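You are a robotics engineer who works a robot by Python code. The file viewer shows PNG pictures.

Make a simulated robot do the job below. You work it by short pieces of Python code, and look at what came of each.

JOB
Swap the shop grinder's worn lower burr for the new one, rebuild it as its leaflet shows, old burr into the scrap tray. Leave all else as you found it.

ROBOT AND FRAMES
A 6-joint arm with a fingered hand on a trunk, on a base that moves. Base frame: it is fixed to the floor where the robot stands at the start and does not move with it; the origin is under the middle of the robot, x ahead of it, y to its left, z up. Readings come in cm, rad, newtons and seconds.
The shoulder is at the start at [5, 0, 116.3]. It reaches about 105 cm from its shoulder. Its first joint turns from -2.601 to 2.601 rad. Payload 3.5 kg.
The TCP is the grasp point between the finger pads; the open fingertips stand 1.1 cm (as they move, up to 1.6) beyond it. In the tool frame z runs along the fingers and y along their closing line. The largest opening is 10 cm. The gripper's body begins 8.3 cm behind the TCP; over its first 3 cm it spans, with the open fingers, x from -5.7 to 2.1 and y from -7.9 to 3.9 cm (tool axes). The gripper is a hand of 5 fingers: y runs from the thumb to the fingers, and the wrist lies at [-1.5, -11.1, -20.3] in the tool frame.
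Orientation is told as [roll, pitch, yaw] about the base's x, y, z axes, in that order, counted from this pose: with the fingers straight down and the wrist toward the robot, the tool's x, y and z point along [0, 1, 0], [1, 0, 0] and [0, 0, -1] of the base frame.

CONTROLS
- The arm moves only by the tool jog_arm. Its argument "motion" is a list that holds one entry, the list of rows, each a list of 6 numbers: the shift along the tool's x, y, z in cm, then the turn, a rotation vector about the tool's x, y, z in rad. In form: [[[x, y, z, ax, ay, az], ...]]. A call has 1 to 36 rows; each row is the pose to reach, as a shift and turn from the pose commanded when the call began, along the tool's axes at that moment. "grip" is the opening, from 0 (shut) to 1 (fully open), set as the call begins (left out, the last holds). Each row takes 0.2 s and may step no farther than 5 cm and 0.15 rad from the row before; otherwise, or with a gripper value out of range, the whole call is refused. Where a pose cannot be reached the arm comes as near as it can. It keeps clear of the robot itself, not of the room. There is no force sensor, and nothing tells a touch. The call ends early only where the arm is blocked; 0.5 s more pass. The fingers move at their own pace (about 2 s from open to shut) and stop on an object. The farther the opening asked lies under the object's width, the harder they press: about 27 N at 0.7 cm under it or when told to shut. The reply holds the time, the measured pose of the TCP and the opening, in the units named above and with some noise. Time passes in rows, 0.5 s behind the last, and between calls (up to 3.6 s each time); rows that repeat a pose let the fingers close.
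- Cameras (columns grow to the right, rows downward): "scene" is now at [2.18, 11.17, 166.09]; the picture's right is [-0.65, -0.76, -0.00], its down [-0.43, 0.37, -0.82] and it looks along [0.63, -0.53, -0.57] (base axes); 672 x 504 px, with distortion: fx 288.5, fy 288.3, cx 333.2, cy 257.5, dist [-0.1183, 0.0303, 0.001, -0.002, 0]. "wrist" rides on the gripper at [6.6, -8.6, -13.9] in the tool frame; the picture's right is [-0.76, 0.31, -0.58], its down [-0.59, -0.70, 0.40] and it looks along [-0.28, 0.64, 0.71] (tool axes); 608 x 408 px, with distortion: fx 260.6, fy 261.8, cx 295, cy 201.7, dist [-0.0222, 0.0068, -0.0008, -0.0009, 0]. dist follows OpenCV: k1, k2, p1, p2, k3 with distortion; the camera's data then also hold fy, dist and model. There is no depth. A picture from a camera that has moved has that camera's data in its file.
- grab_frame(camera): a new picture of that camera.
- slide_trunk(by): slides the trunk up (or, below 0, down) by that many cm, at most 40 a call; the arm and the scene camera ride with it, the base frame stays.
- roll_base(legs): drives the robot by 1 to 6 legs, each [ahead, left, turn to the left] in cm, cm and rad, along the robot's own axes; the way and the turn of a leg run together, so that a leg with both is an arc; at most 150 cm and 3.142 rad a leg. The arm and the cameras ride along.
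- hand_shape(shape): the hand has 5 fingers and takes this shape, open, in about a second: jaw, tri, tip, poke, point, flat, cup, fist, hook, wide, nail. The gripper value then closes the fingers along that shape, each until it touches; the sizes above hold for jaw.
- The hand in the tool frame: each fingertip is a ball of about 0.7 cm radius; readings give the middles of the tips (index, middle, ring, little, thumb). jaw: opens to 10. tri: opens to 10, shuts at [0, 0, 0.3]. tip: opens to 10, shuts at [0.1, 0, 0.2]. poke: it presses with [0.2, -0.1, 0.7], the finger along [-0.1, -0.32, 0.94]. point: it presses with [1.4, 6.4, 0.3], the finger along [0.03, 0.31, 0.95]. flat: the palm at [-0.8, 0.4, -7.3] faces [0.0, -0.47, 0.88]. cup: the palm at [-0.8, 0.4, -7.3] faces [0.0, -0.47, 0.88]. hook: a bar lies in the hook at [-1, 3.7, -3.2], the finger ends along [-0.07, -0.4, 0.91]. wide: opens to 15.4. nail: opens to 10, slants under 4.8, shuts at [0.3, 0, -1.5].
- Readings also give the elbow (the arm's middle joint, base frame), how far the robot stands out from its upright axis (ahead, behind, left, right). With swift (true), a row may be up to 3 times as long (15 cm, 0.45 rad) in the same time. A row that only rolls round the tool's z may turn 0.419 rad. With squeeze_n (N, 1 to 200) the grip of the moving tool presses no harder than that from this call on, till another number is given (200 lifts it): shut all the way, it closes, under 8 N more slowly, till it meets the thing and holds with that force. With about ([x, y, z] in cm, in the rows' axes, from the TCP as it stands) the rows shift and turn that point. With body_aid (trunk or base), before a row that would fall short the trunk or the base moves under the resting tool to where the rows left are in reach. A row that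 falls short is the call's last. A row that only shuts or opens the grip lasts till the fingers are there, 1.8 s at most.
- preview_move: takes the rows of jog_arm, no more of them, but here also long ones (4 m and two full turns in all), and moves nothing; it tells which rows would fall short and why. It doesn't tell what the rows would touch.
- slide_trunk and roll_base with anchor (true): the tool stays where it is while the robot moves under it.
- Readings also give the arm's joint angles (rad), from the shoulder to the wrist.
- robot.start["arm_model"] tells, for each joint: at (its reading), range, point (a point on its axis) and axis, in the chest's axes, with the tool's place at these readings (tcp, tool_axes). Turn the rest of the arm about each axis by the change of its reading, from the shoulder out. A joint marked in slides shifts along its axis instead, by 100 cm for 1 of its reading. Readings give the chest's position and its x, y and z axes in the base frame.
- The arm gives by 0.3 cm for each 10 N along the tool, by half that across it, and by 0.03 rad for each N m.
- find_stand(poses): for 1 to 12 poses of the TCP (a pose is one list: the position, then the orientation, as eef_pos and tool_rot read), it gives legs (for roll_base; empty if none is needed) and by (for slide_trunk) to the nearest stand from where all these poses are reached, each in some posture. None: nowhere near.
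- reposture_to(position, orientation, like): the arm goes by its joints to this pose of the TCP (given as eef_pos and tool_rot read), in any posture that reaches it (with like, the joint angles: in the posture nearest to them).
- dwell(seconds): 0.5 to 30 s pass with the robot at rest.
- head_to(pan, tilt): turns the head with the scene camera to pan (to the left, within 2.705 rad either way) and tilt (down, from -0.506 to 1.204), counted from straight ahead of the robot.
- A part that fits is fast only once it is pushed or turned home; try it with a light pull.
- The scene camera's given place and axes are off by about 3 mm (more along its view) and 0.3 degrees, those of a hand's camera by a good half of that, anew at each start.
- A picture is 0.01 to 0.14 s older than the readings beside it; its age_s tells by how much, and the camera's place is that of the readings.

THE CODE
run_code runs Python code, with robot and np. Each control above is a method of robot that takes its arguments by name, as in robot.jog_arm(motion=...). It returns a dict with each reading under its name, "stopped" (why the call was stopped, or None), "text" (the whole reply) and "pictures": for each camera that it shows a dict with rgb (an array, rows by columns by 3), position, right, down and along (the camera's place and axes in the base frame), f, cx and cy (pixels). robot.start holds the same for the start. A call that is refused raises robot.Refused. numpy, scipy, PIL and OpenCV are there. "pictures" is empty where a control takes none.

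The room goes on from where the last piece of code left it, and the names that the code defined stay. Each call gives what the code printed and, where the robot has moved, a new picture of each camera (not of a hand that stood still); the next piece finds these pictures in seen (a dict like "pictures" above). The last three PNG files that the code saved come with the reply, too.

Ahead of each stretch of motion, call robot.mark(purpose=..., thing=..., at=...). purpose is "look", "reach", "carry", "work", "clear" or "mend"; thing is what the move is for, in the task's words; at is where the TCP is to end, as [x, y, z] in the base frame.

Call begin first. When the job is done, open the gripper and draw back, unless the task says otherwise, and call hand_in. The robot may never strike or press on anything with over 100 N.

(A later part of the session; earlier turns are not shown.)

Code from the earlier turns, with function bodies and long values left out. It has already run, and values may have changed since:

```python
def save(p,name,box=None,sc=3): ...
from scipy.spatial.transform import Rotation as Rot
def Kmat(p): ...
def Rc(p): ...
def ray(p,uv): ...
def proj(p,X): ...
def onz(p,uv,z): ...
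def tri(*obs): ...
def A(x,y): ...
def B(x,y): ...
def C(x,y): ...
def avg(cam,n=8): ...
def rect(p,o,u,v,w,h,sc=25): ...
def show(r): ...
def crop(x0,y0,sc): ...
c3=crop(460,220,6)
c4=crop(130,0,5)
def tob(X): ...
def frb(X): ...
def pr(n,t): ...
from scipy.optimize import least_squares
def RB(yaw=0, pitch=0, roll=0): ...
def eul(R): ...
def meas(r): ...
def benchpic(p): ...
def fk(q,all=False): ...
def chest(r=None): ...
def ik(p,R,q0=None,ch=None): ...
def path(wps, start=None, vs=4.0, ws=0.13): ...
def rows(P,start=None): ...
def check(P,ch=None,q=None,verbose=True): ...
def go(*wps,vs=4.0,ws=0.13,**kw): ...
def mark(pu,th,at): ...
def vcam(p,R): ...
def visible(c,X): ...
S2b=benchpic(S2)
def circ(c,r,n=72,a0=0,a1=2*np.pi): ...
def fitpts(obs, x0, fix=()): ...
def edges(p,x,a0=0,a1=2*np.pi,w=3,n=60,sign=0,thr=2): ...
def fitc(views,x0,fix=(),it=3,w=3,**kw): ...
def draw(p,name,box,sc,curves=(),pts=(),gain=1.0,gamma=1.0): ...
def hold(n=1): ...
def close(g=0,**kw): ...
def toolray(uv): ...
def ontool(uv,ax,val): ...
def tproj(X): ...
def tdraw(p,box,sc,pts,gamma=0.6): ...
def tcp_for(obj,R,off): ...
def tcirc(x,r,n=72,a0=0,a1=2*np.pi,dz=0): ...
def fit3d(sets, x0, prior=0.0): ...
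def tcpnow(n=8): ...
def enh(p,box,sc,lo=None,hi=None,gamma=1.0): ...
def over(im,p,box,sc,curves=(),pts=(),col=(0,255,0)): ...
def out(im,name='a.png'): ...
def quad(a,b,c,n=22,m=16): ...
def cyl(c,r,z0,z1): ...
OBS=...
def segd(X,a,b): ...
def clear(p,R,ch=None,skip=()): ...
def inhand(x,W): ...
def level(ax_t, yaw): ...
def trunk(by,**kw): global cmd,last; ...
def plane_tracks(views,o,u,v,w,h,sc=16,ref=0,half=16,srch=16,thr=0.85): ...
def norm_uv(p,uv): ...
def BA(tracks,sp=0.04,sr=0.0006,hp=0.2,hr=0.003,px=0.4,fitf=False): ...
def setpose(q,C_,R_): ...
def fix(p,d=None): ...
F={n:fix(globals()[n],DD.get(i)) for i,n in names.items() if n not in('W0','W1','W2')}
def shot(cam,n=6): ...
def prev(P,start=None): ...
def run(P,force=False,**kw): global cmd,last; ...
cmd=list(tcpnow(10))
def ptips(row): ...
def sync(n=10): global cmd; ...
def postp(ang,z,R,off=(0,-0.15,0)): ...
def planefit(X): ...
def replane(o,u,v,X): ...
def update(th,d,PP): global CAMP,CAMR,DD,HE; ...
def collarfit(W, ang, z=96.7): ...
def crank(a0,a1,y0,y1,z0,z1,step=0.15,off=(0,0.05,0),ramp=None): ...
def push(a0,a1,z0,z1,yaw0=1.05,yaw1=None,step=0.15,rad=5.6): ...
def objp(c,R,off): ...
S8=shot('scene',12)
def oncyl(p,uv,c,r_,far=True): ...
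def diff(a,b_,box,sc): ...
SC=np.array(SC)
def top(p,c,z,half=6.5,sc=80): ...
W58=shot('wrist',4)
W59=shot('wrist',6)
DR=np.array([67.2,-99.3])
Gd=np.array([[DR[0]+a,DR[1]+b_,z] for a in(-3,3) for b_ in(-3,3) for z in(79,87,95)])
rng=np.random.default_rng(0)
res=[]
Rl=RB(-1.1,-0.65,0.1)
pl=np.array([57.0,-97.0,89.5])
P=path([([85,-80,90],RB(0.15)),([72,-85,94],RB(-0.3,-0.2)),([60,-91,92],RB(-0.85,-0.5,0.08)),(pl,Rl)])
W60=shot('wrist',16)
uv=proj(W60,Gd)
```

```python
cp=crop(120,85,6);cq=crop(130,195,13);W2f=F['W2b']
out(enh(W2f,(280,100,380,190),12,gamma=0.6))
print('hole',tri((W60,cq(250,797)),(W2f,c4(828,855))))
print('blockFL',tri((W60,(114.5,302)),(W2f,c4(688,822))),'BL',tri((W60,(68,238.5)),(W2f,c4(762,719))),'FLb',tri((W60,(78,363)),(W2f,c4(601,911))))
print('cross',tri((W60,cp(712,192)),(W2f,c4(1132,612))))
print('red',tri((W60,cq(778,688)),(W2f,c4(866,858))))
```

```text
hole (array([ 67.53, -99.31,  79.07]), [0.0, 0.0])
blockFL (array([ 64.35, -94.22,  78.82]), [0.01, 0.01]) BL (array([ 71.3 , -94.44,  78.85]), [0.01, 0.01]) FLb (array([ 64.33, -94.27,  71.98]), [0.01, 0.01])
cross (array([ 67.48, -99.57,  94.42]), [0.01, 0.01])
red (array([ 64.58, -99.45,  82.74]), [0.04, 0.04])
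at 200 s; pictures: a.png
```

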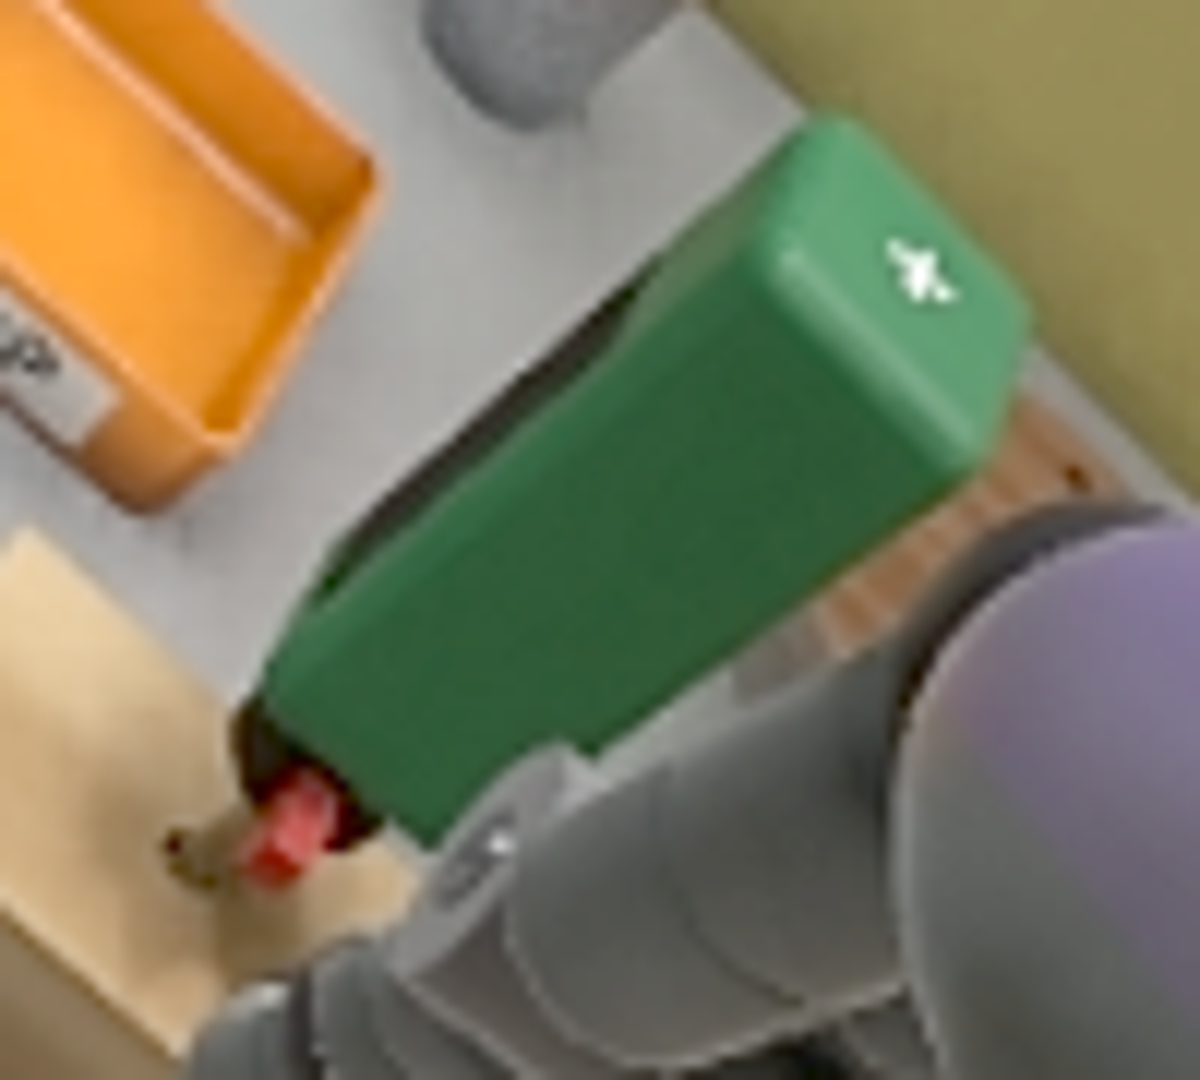

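```python
def onplane(p,uv,o_,n):
    o,d=ray(p,uv);return o+d*((np.array(o_)-o)@n)/(d@n)
for hl in(1.9,2.0,2.1): print(hl,[onplane(W60,cp(*q),[67.5,-99.5+hl,88],np.array([0.03,1,0])) for q in[(437,288),(559,398),(316,781),(204,666)]])
from scipy.spatial import ConvexHull
def sph(n=14):
    u_,v_=np.meshgrid(np.linspace(0,2*np.pi,2*n,endpoint=False),np.linspace(0,np.pi,n));return np.c_[(np.cos(u_)*np.sin(v_)).ravel(),(np.sin(u_)*np.sin(v_)).ravel(),np.cos(v_).ravel()]
SP=sph()
def rbox(c,M,ha,hl,H,rr):
    K=np.array([[i*(ha-rr),j*(hl-rr),z] for i in(-1,1) for j in(-1,1) for z in(-rr,-H+rr)]); return c+((K[:,None]+rr*SP[None]).reshape(-1,3))@M.T
def sil_res(p,Xs,U):
    uv=proj(p,Xs);h=ConvexHull(uv).equations; return [(h[:,:2]@u_+h[:,2]).max() for u_ in U]
s60=[cp(*q) for q in[(545,88),(515,100),(470,185),(350,385),(230,580),(163,700),(175,735),(250,815),(320,880),(400,868),(490,852),(560,755),(680,580),(780,440),(853,322),(830,280),(640,143)]]
cr=crop(280,100,12)
s2=[cr(*q) for q in[(835,113),(790,135),(700,225),(300,620),(265,690),(340,770),(430,848),(700,672),(900,522),(985,455),(1030,320),(950,220)]]
def f(x):
    M=Rot.from_rotvec(x[3:6]).as_matrix();Xs=rbox(x[:3],M,*x[6:10])
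    return np.r_[sil_res(W60,Xs,s60),sil_res(W2f,Xs,s2),(x[:3]-[67.48,-99.57,94.42])*3,x[3:5]*20]
o=least_squares(f,[67.5,-99.55,94.4,0,0,-0.03,2.25,2.0,11,0.5],diff_step=1e-4,x_scale=[1,1,1,.1,.1,.1,1,1,1,1]);print(o.x.round(3).tolist(),np.sqrt(np.mean(o.fun**2)))
DX=o.x
M=Rot.from_rotvec(DX[3:6]).as_matrix()
def ax_(d): return DX[:3]+M@[0,0,-d]
b=(130,195,230,275)
out(over(enh(W60,b,13,gamma=0.5),W60,b,13,[circ(ax_(13.0),1.3),circ(ax_(13.7),0.9),circ(ax_(15.4),0.4),circ(ax_(15.4),0.55)],[ax_(11.7)+M@[-2.9,0,0],ax_(11.7)+M@[1.9,0.35,0]]))
```

```text
1.9 [array([ 68.91, -97.64,  91.38]), array([ 66.39, -97.57,  91.34]), array([ 66.47, -97.57,  85.01]), array([ 69.06, -97.65,  84.99])]
2.0 [array([ 68.83, -97.54,  91.41]), array([ 66.32, -97.46,  91.36]), array([ 66.39, -97.47,  85.08]), array([ 68.97, -97.54,  85.06])]
2.1 [array([ 68.74, -97.44,  91.43]), array([ 66.25, -97.36,  91.39]), array([ 66.32, -97.36,  85.15]), array([ 68.88, -97.44,  85.12])]
[67.494, -99.576, 94.332, -0.01, -0.019, -0.02, 1.992, 1.979, 10.676, 0.39] 0.26788743412464555
at 200 s; pictures: a.png
```

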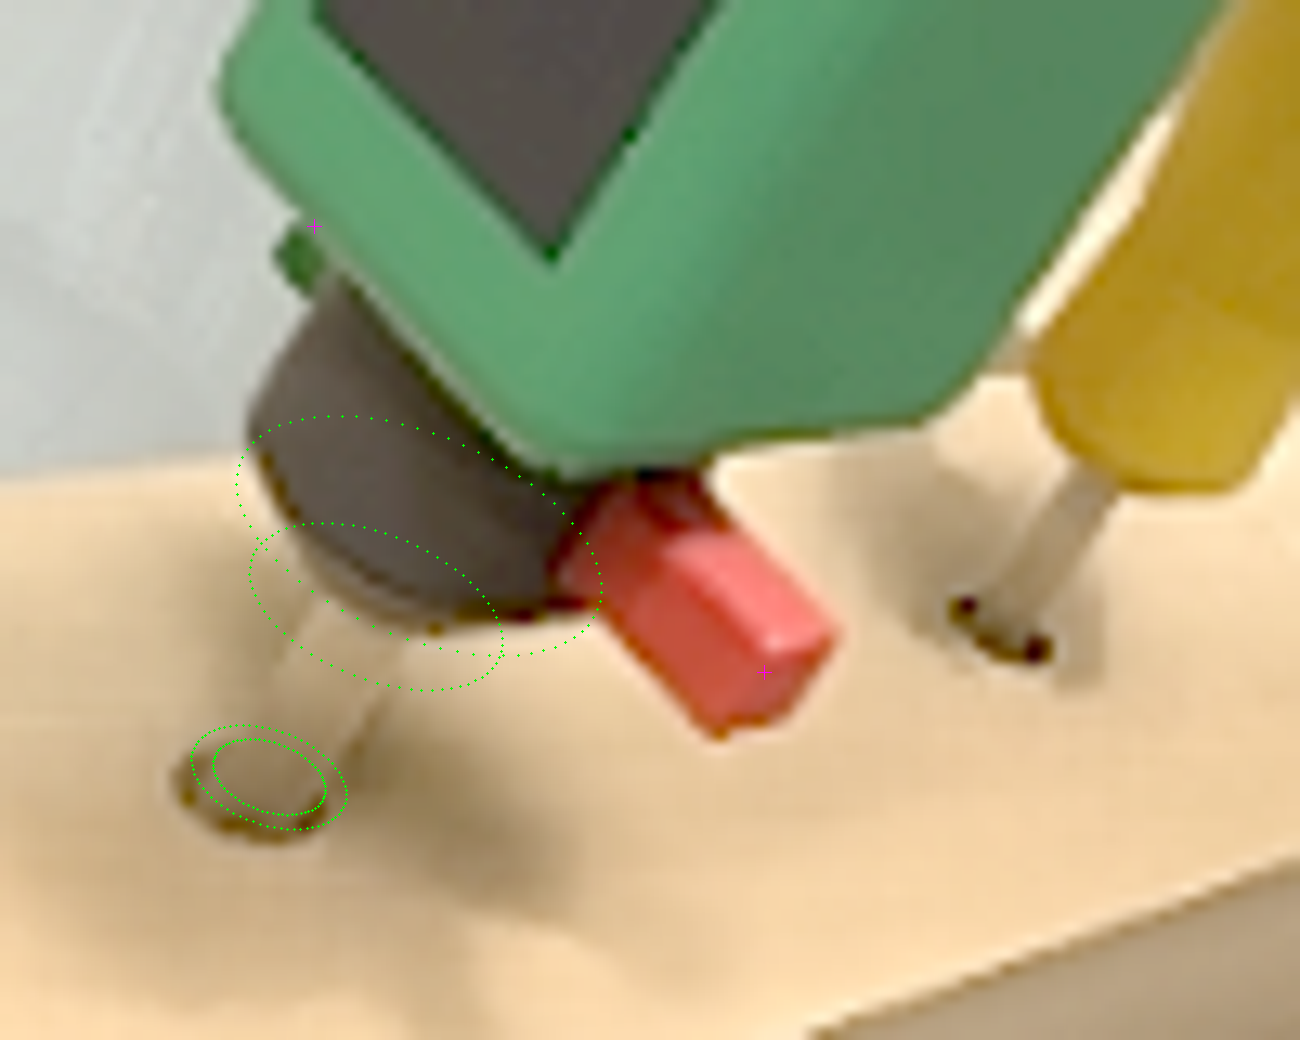

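```python
print('yellow',tri((W60,cp(845,445)),(S8,crop(525,280,12)(815,328)),(S2b,c3(852,478))),onplane(W60,cq(1003,632),[0,0,78.85],np.array([0,0,1.])))
YD=-np.pi/2-0.02;Rd=RB(YD)
pd=tcp_for(ax_(5.5),Rd,(-1.05,0,0));print(pd)
P=path([([59,-93,93],RB(-0.85,-0.45,0.06)),([63,-95,99],RB(-1.1,-0.15)),(pd+[0,0,9.5],Rd)],vs=3)
q=None
for p_,R_ in P:
    q,bad=ik(p_,R_,q);print(p_,q,bad,clear(p_,R_)[0])
print(prev(P))
```

```text
yellow (array([  67.3 , -107.77,   91.5 ]), [0.41, 0.16, 0.27]) [  67.54 -108.04   78.85]
[ 68.65 -99.66  88.83]
[ 57.67 -95.67  90.67] [ 1.1   1.18  0.    0.03  1.95 -0.14 -1.93] [] (7.4, 'drivers', 'palm')
[ 58.33 -94.33  91.83] [ 1.1   1.23  0.    0.03  1.24 -0.21 -1.25] [] (7.3, 'drivers', 'palm')
[ 59. -93.  93.] [ 1.1   1.27  0.    0.02  0.93 -0.32 -0.98] [] (7.5, 'drivers', 'palm')
[ 60.  -93.5  94.5] [ 1.06  1.34  0.    0.03  0.44 -0.36 -0.45] [] (7.2, 'drivers', 'palm')
[ 61. -94.  96.] [ 1.02  1.4   0.    0.04  0.12 -0.46 -0.1 ] [] (7.4, 'drivers', 'palm')
[ 62.  -94.5  97.5] [ 0.98  1.46  0.    0.06 -0.07 -0.59  0.12] [] (8.0, 'drivers', 'palm')
[ 63. -95.  99.] [ 0.95  1.51  0.    0.08 -0.18 -0.73  0.25] [] (8.9, 'drivers', 'palm')
[ 64.41 -96.16  98.83] [ 0.92  1.52  0.    0.11 -0.3  -0.8   0.45] [] (8.4, 'drivers', 'palm')
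[ 65.82 -97.33  98.67] [ 0.89  1.52  0.    0.14 -0.38 -0.89  0.62] [] (8.1, 'drivers', 'palm')
[ 67.24 -98.49  98.5 ] [ 0.87  1.53  0.    0.17 -0.44 -0.99  0.76] [] (7.9, 'drivers', 'palm')
[ 68.65 -99.66  98.33] [ 0.86  1.54  0.    0.2  -0.48 -1.09  0.88] [] (7.6, 'drivers', 'palm')
(True, 'every row is in reach\nfingertips at the last pose, as now bent (base frame): [[37.1, -119.3, 97.9], [35.4, -118.8, 97.9], [35.8, -112.8, 102.4], [34.8, -112.5, 103.2], [38.8, -111.0, 98.0]]')
at 200 s; pictures: scene, wrist
```

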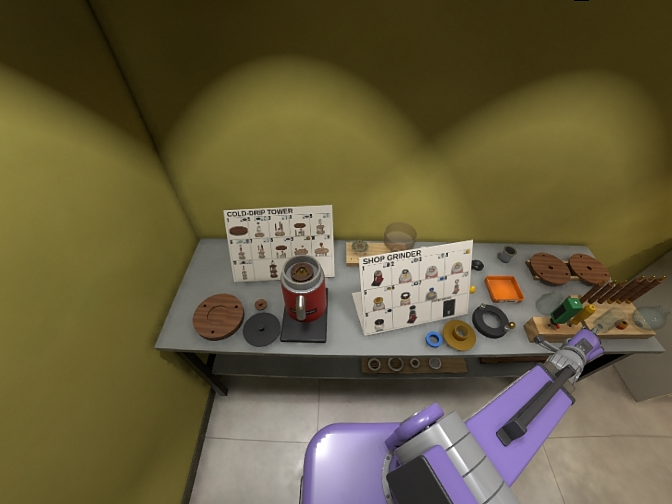

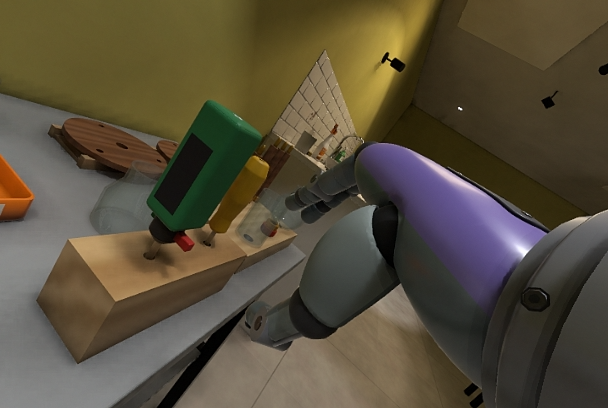

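```python
P=path([([59,-93,93],RB(-0.85,-0.45,0.06),1.0),([63,-95,99],RB(-1.1,-0.15)),(pd+[0,0,9.5],Rd)],vs=3)
mark('reach','power driver',pd)
run(P,grip=1.0)
r=robot.hand_shape(shape='jaw'); last=r
W61=shot('wrist',10)
b=(150,170,350,370)
Xs=np.array([DX[:3]+M@[i*2,j*2,z] for i in(-1,1) for j in(-1,1) for z in(0,-10.7)])
out(over(enh(W61,b,5,gamma=0.6),W61,b,5,[],list(Xs)+[DX[:3]]))
```

```text
t 203.7 pos [ 68.62 -99.65  98.44] err [-0.03  0.    0.11] rerr [-1.  3.  4.] gap 10.03 q [0.853, 1.539, 0.0, 0.197, -0.485, -1.089, 0.883]
at 205 s; pictures: scene, wrist, a.png
```

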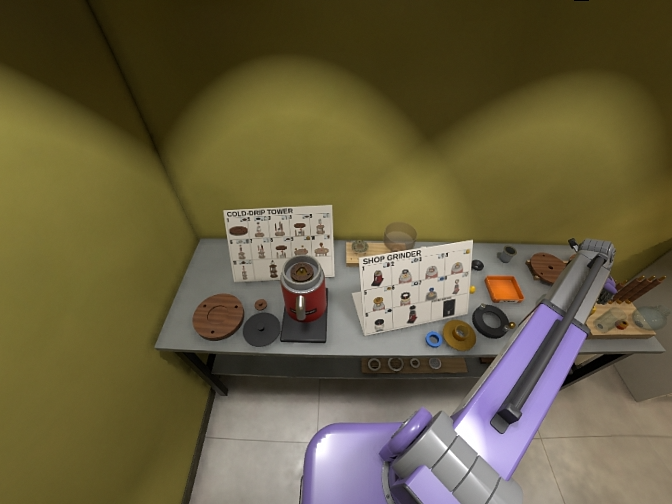

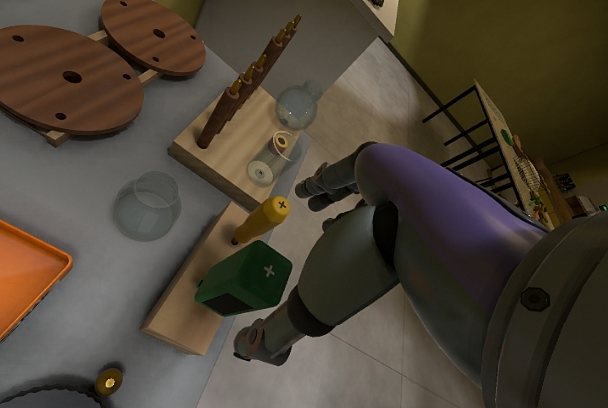

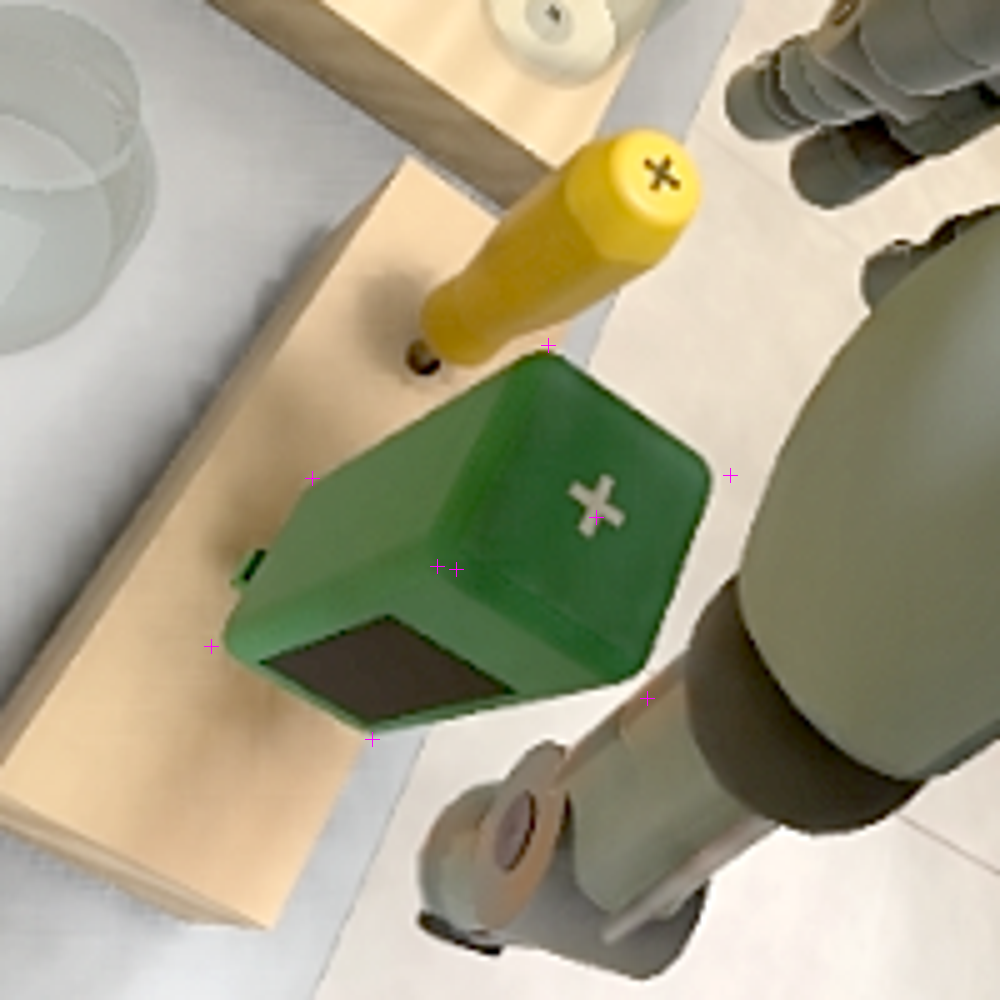

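```python
print(onz(W61,crop(150,170,5)(597,506),94.38))
pd=pd+[0.05,-0.1,0]
go((pd+[0,0,7],Rd,0.85),(pd+[0,0,2],Rd,1.7),(pd,Rd,1.0),grip=0.58)
W62=shot('wrist',5)
close(0,squeeze_n=200)
W63=shot('wrist',8)
out(np.hstack([enh(W,(170,150,370,370),4,gamma=0.6) for W in(W62,W63)]))
```

```text
[ 67.57 -99.71  94.38]
t 207.6 pos [ 68.94 -99.68  88.77] err [ 0.24  0.07 -0.06] rerr [-1.  3.  4.] gap 5.74 q [0.852, 1.4, 0.0, 0.209, -0.527, -0.967, 0.963]
t 209.5 pos [ 68.84 -99.82  88.77] err [ 0.14 -0.06 -0.06] rerr [-2.  2.  4.] gap 3.09 q [0.852, 1.398, 0.0, 0.209, -0.527, -0.965, 0.963]
tips [[0.7, 2.48, 0.45], [-1.1, 2.35, 0.44], [-2.8, 2.2, -0.02], [-4.23, 2.03, -1.08], [0.2, -2.7, 0.32]]
at 210 s; pictures: scene, wrist, a.png
```

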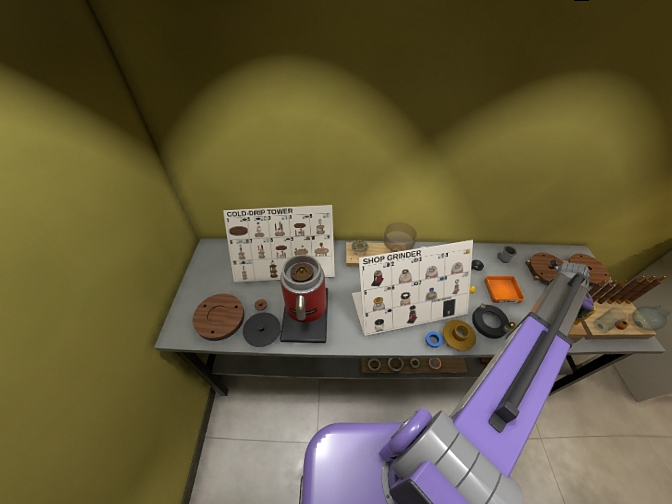

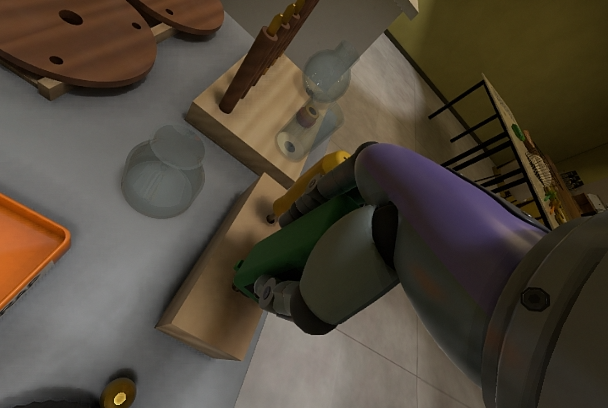

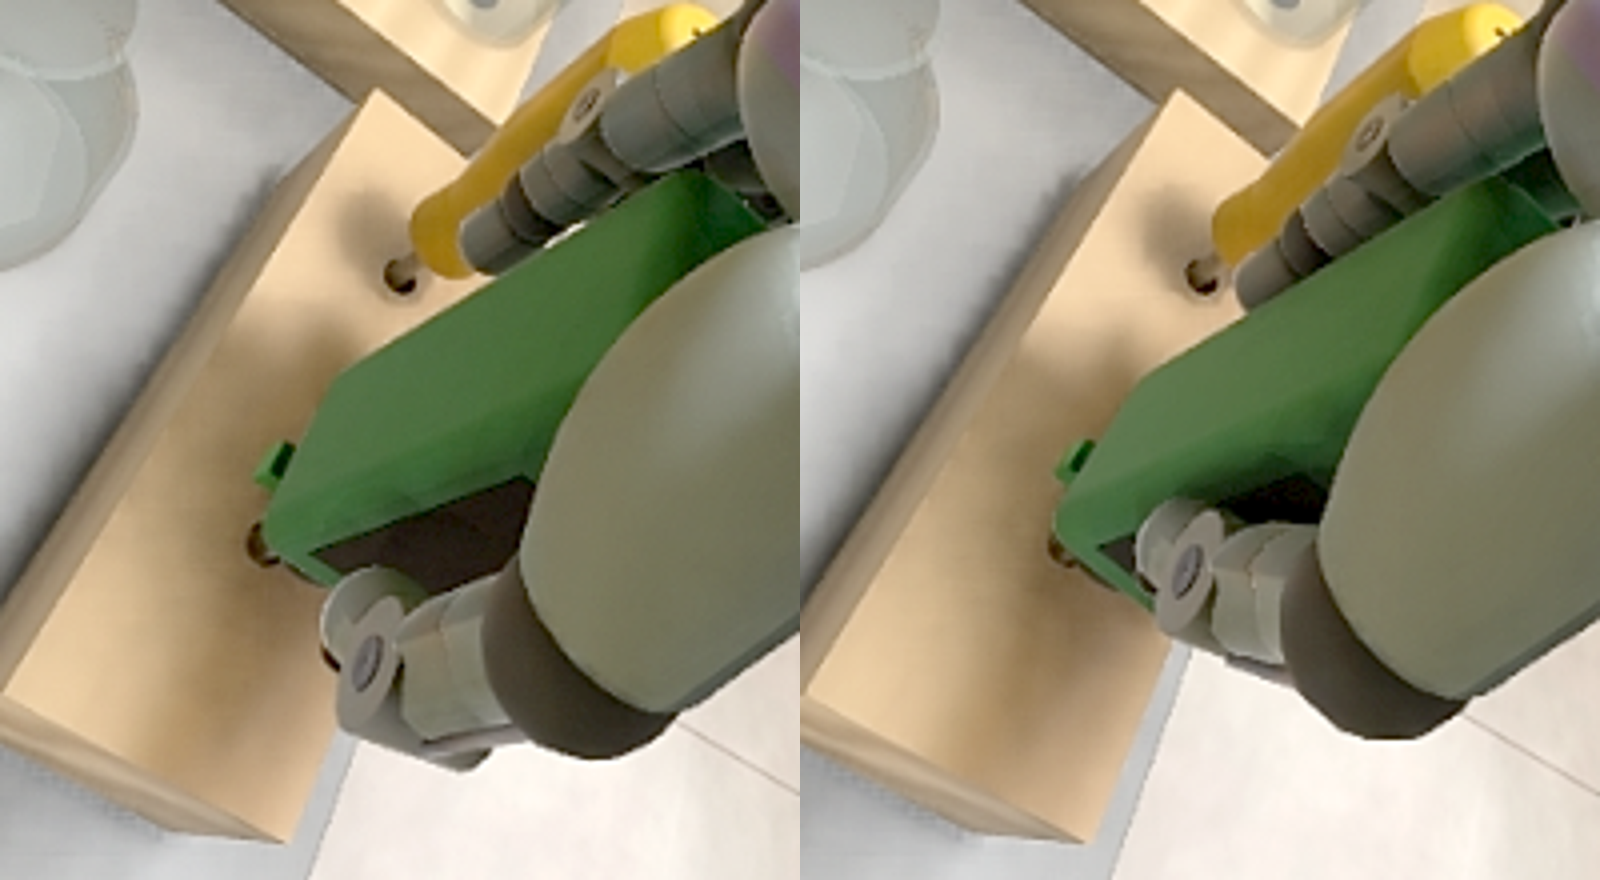

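```python
import inspect
S=shot('scene',6); W=shot('wrist',6)
out(enh(W,(0,0,608,408),2,gamma=0.7),'a.png')
u=proj(S,[68,-99.5,86]); print(u)
b=(int(u[0])-90,int(u[1])-90,min(672,int(u[0])+70),int(u[1])+70)
out(enh(S,b,5,gamma=0.8),'b.png')
out(enh(S,(0,0,672,504),2,gamma=0.9),'c.png')
print(DX if 'DX' in globals() else None, OBS.keys())
```

```text
[559.51 313.23]
[ 67.49 -99.58  94.33  -0.01  -0.02  -0.02   1.99   1.98  10.68   0.39] dict_keys(['shop', 'cold', 'grinder', 'wall', 'drivers'])
at 210 s; pictures: a.png, b.png, c.png
```

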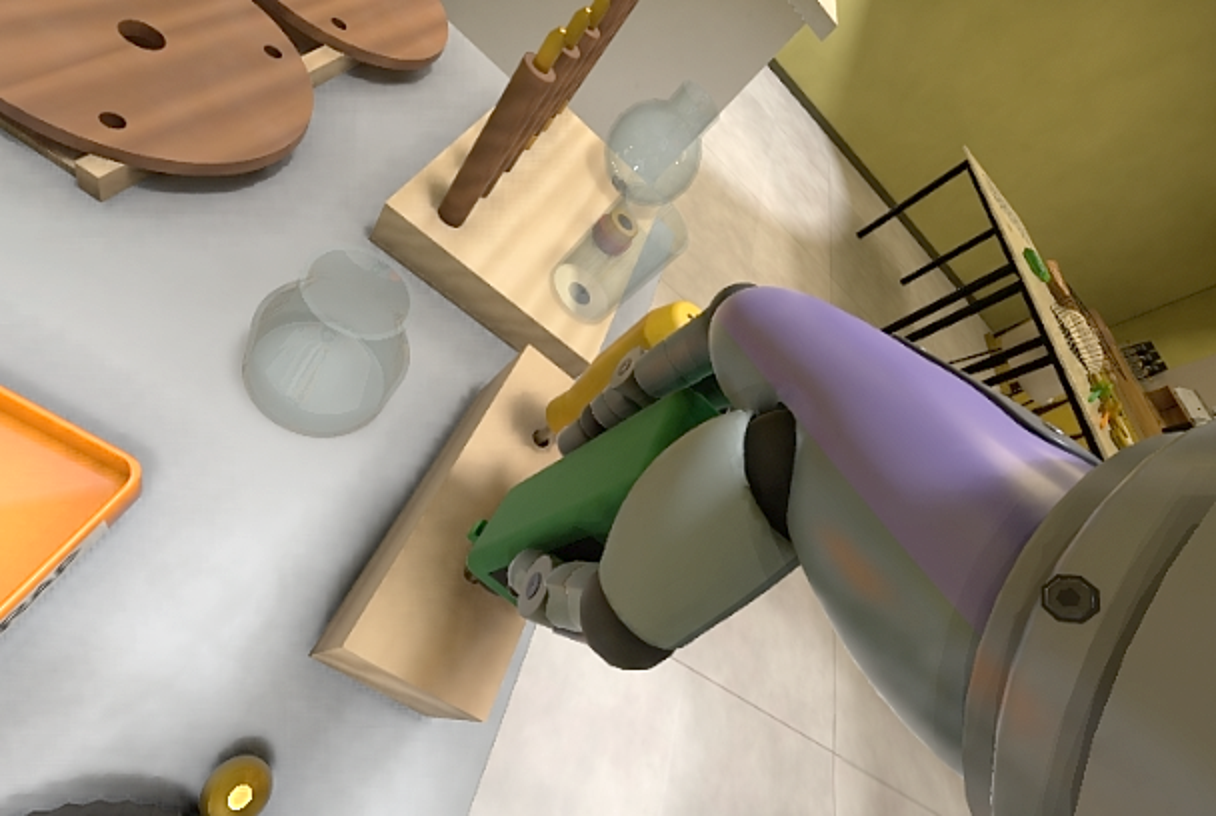

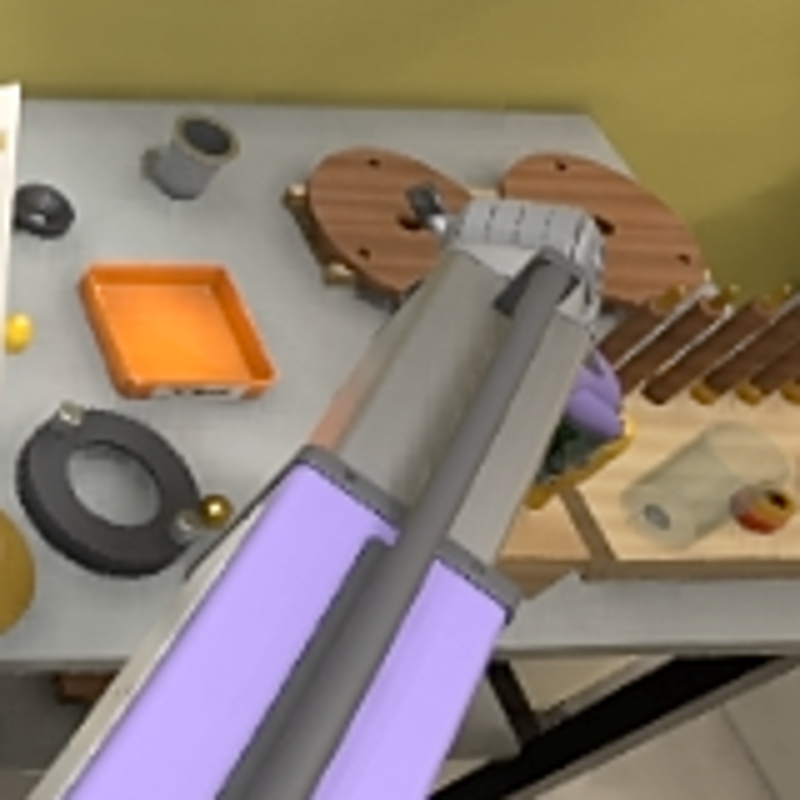

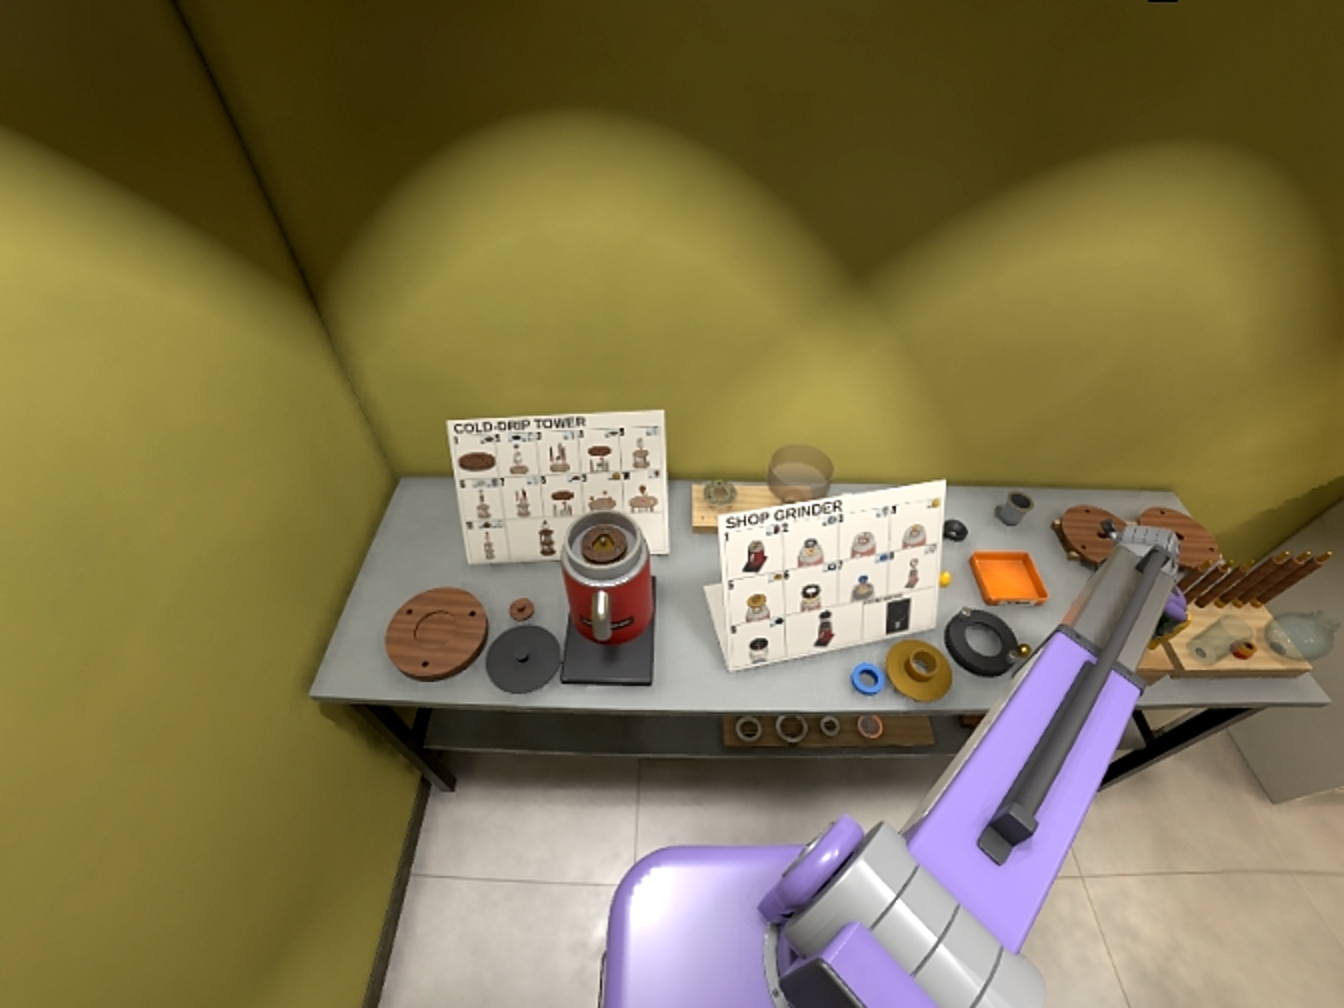

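```python
S=shot('scene',16)
out(enh(S,(355,235,480,340),9,gamma=1.0),'a.png')
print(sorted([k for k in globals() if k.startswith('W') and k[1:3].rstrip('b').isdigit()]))
```

```text
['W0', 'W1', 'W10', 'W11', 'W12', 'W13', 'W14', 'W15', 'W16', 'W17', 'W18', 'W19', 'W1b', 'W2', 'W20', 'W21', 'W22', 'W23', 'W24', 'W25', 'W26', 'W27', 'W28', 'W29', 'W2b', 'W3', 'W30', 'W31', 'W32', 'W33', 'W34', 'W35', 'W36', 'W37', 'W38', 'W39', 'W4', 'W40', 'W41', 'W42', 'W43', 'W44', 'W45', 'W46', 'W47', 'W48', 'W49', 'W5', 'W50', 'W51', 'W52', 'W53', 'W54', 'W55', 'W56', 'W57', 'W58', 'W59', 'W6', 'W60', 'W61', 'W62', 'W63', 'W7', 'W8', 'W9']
at 210 s; pictures: a.png
```

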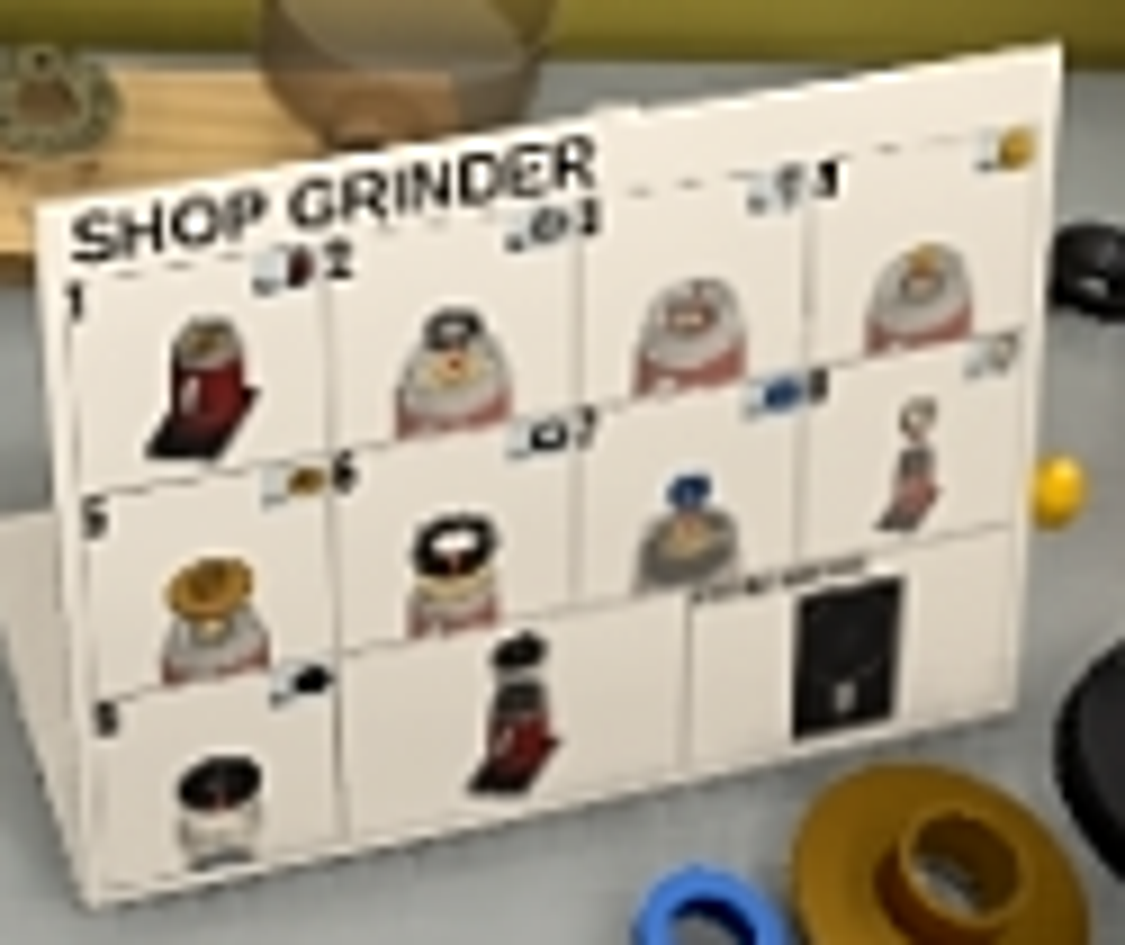

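```python
pdrv=cmd[0].copy(); Rdrv=cmd[1].copy(); W64=shot('wrist',8)
mark('carry','power driver',[68.7,-99.76,99])
r=go((pdrv+[0,0,1.5],None,1.5),(pdrv+[0,0,10],None,2.5))
print(r['fingertips'])
W65=shot('wrist',8); S65=shot('scene',8)
out(enh(W65,(0,0,608,408),2,gamma=0.7),'a.png')
out(np.hstack([enh(W64,(190,220,300,330),6,gamma=0.6),enh(W65,(190,220,300,330),6,gamma=0.6)]),'b.png')
```

```text
t 211.1 pos [ 68.54 -99.88  98.82] err [-0.16 -0.13 -0.01] rerr [-1.  2.  4.] gap 2.93 q [0.855, 1.545, 0.0, 0.199, -0.482, -1.093, 0.878]
[[0.7, 2.48, 0.45], [-1.19, 2.25, 0.36], [-2.71, 2.31, 0.09], [-4.23, 2.03, -1.08], [-0.04, -2.67, 0.21]]
at 211 s; pictures: scene, wrist, a.png, b.png
```

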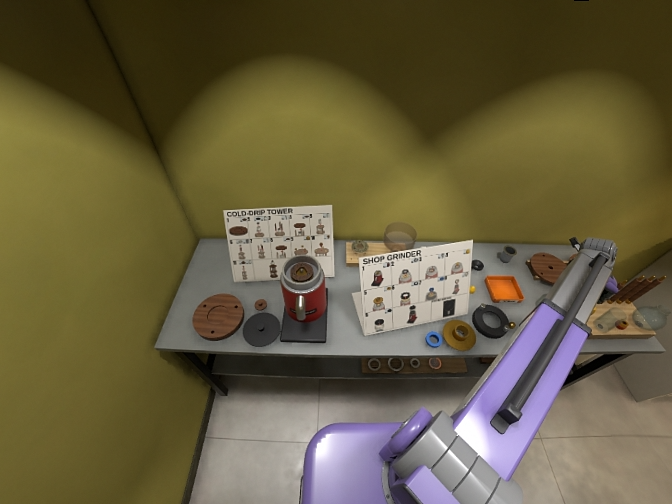

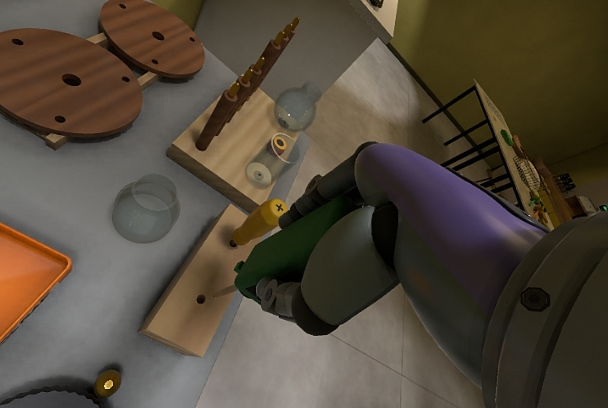

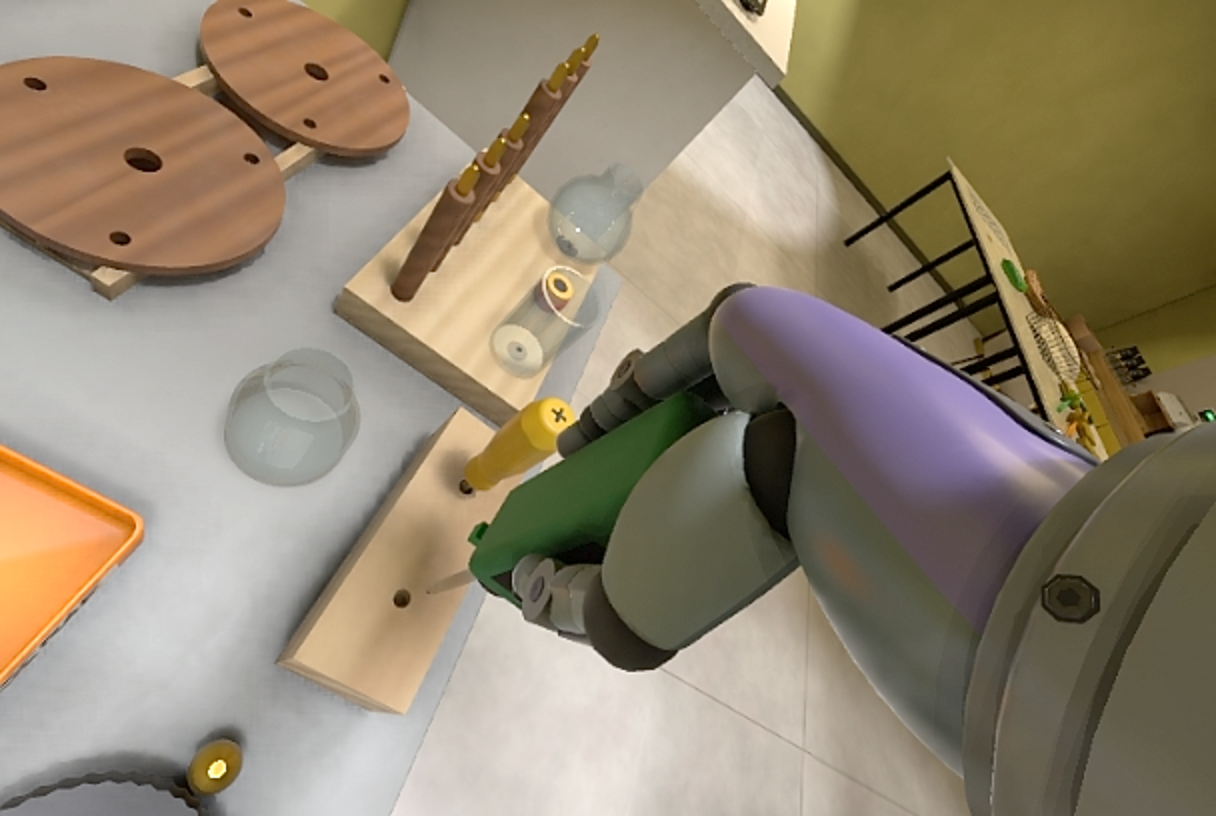

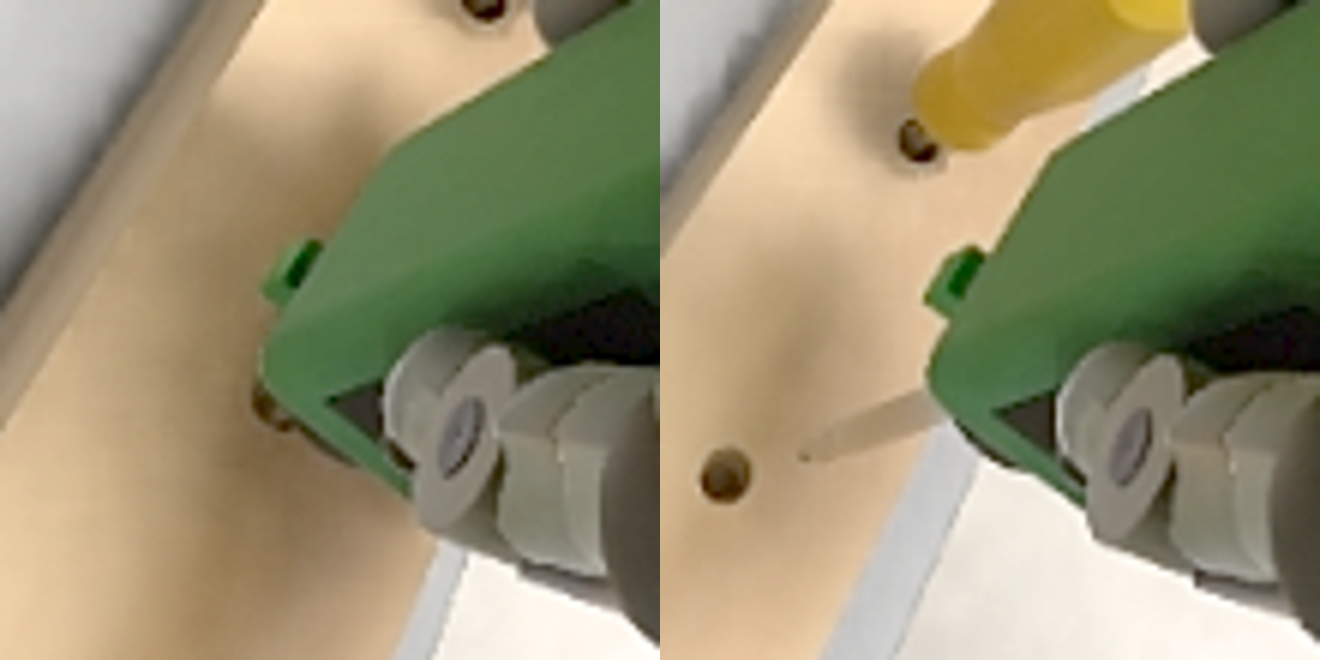

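```python
out(enh(W65,(195,270,255,315),18,gamma=1.0),'a.png')
uv=(212.9,296.2)
for z in [12,13,14,15,16,17,18,19]: print(z,ontool(uv,2,z))
print(onz(W65,(200.8,298.9),78.85), tcpnow())
for yaw in [-0.6,-0.3,0,0.3,0.45,0.8]:
    for sc_ in SC:
        R=RB(yaw); p=tcp_for(np.array(sc_)+[0,0,0],R,[-1.1,-0.2,15.5]); q,bad=ik(p,R); print(yaw,p,q,bad)
```

```text
12 [ 0.03 -1.55 12.  ]
13 [-0.22 -1.27 13.  ]
14 [-0.47 -0.99 14.  ]
15 [-0.72 -0.71 15.  ]
16 [-0.97 -0.42 16.  ]
17 [-1.22 -0.14 17.  ]
18 [-1.47  0.14 18.  ]
19 [-1.72  0.42 19.  ]
[ 67.81 -99.69  78.85] (array([ 68.65, -99.95,  99.  ]), array([[ 1.  , -0.02, -0.  ],
       [-0.02, -1.  ,  0.  ],
       [-0.  , -0.  , -1.  ]]))
-0.6 [ 77.92  -6.74 109.68] [-0.65  1.72  0.    0.11 -0.61 -1.52  1.24] []
-0.6 [ 82.2   -9.13 109.57] [-0.58  1.72  0.    0.13 -0.6  -1.47  1.18] []
-0.6 [ 77.96 -11.61 109.65] [-0.59  1.73  0.    0.09 -0.6  -1.48  1.18] []
-0.3 [ 77.65  -6.54 109.68] [-0.63  1.73  0.    0.09 -0.52 -1.35  0.96] []
-0.3 [ 81.93  -8.93 109.57] [-0.55  1.72  0.    0.11 -0.5  -1.3   0.9 ] []
-0.3 [ 77.69 -11.41 109.65] [-0.55  1.74  0.    0.06 -0.5  -1.32  0.89] []
0 [ 77.33  -6.43 109.68] [-0.58  1.74  0.    0.06 -0.37 -1.21  0.64] []
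0 [ 81.61  -8.82 109.57] [-0.5   1.73  0.    0.09 -0.33 -1.17  0.57] []
0 [ 77.37 -11.31 109.65] [-0.5   1.75  0.    0.04 -0.33 -1.19  0.56] []
0.3 [ 77.    -6.42 109.68] [-0.53  1.74  0.    0.05 -0.16 -1.11  0.27] []
0.3 [ 81.28  -8.81 109.57] [-0.45  1.73  0.    0.08 -0.11 -1.09  0.19] []
0.3 [ 77.04 -11.3  109.65] [-0.44  1.75  0.    0.03 -0.11 -1.11  0.18] []
0.45 [ 76.83  -6.46 109.68] [-0.49  1.74  0.    0.05 -0.04 -1.1   0.07] []
0.45 [ 81.11  -8.84 109.57] [-0.42  1.73  0.    0.08  0.01 -1.09 -0.01] []
0.45 [ 76.87 -11.33 109.65] [-0.41  1.75  0.    0.03  0.01 -1.1  -0.02] []
0.8 [ 76.48  -6.62 109.68] [-0.42  1.74  0.    0.06  0.23 -1.13 -0.39] []
0.8 [ 80.76  -9.01 109.57] [-0.35  1.73  0.    0.09  0.28 -1.14 -0.47] []
0.8 [ 76.52 -11.5  109.65] [-0.34  1.75  0.    0.04  0.29 -1.16 -0.48] []
at 211 s; pictures: a.png
```

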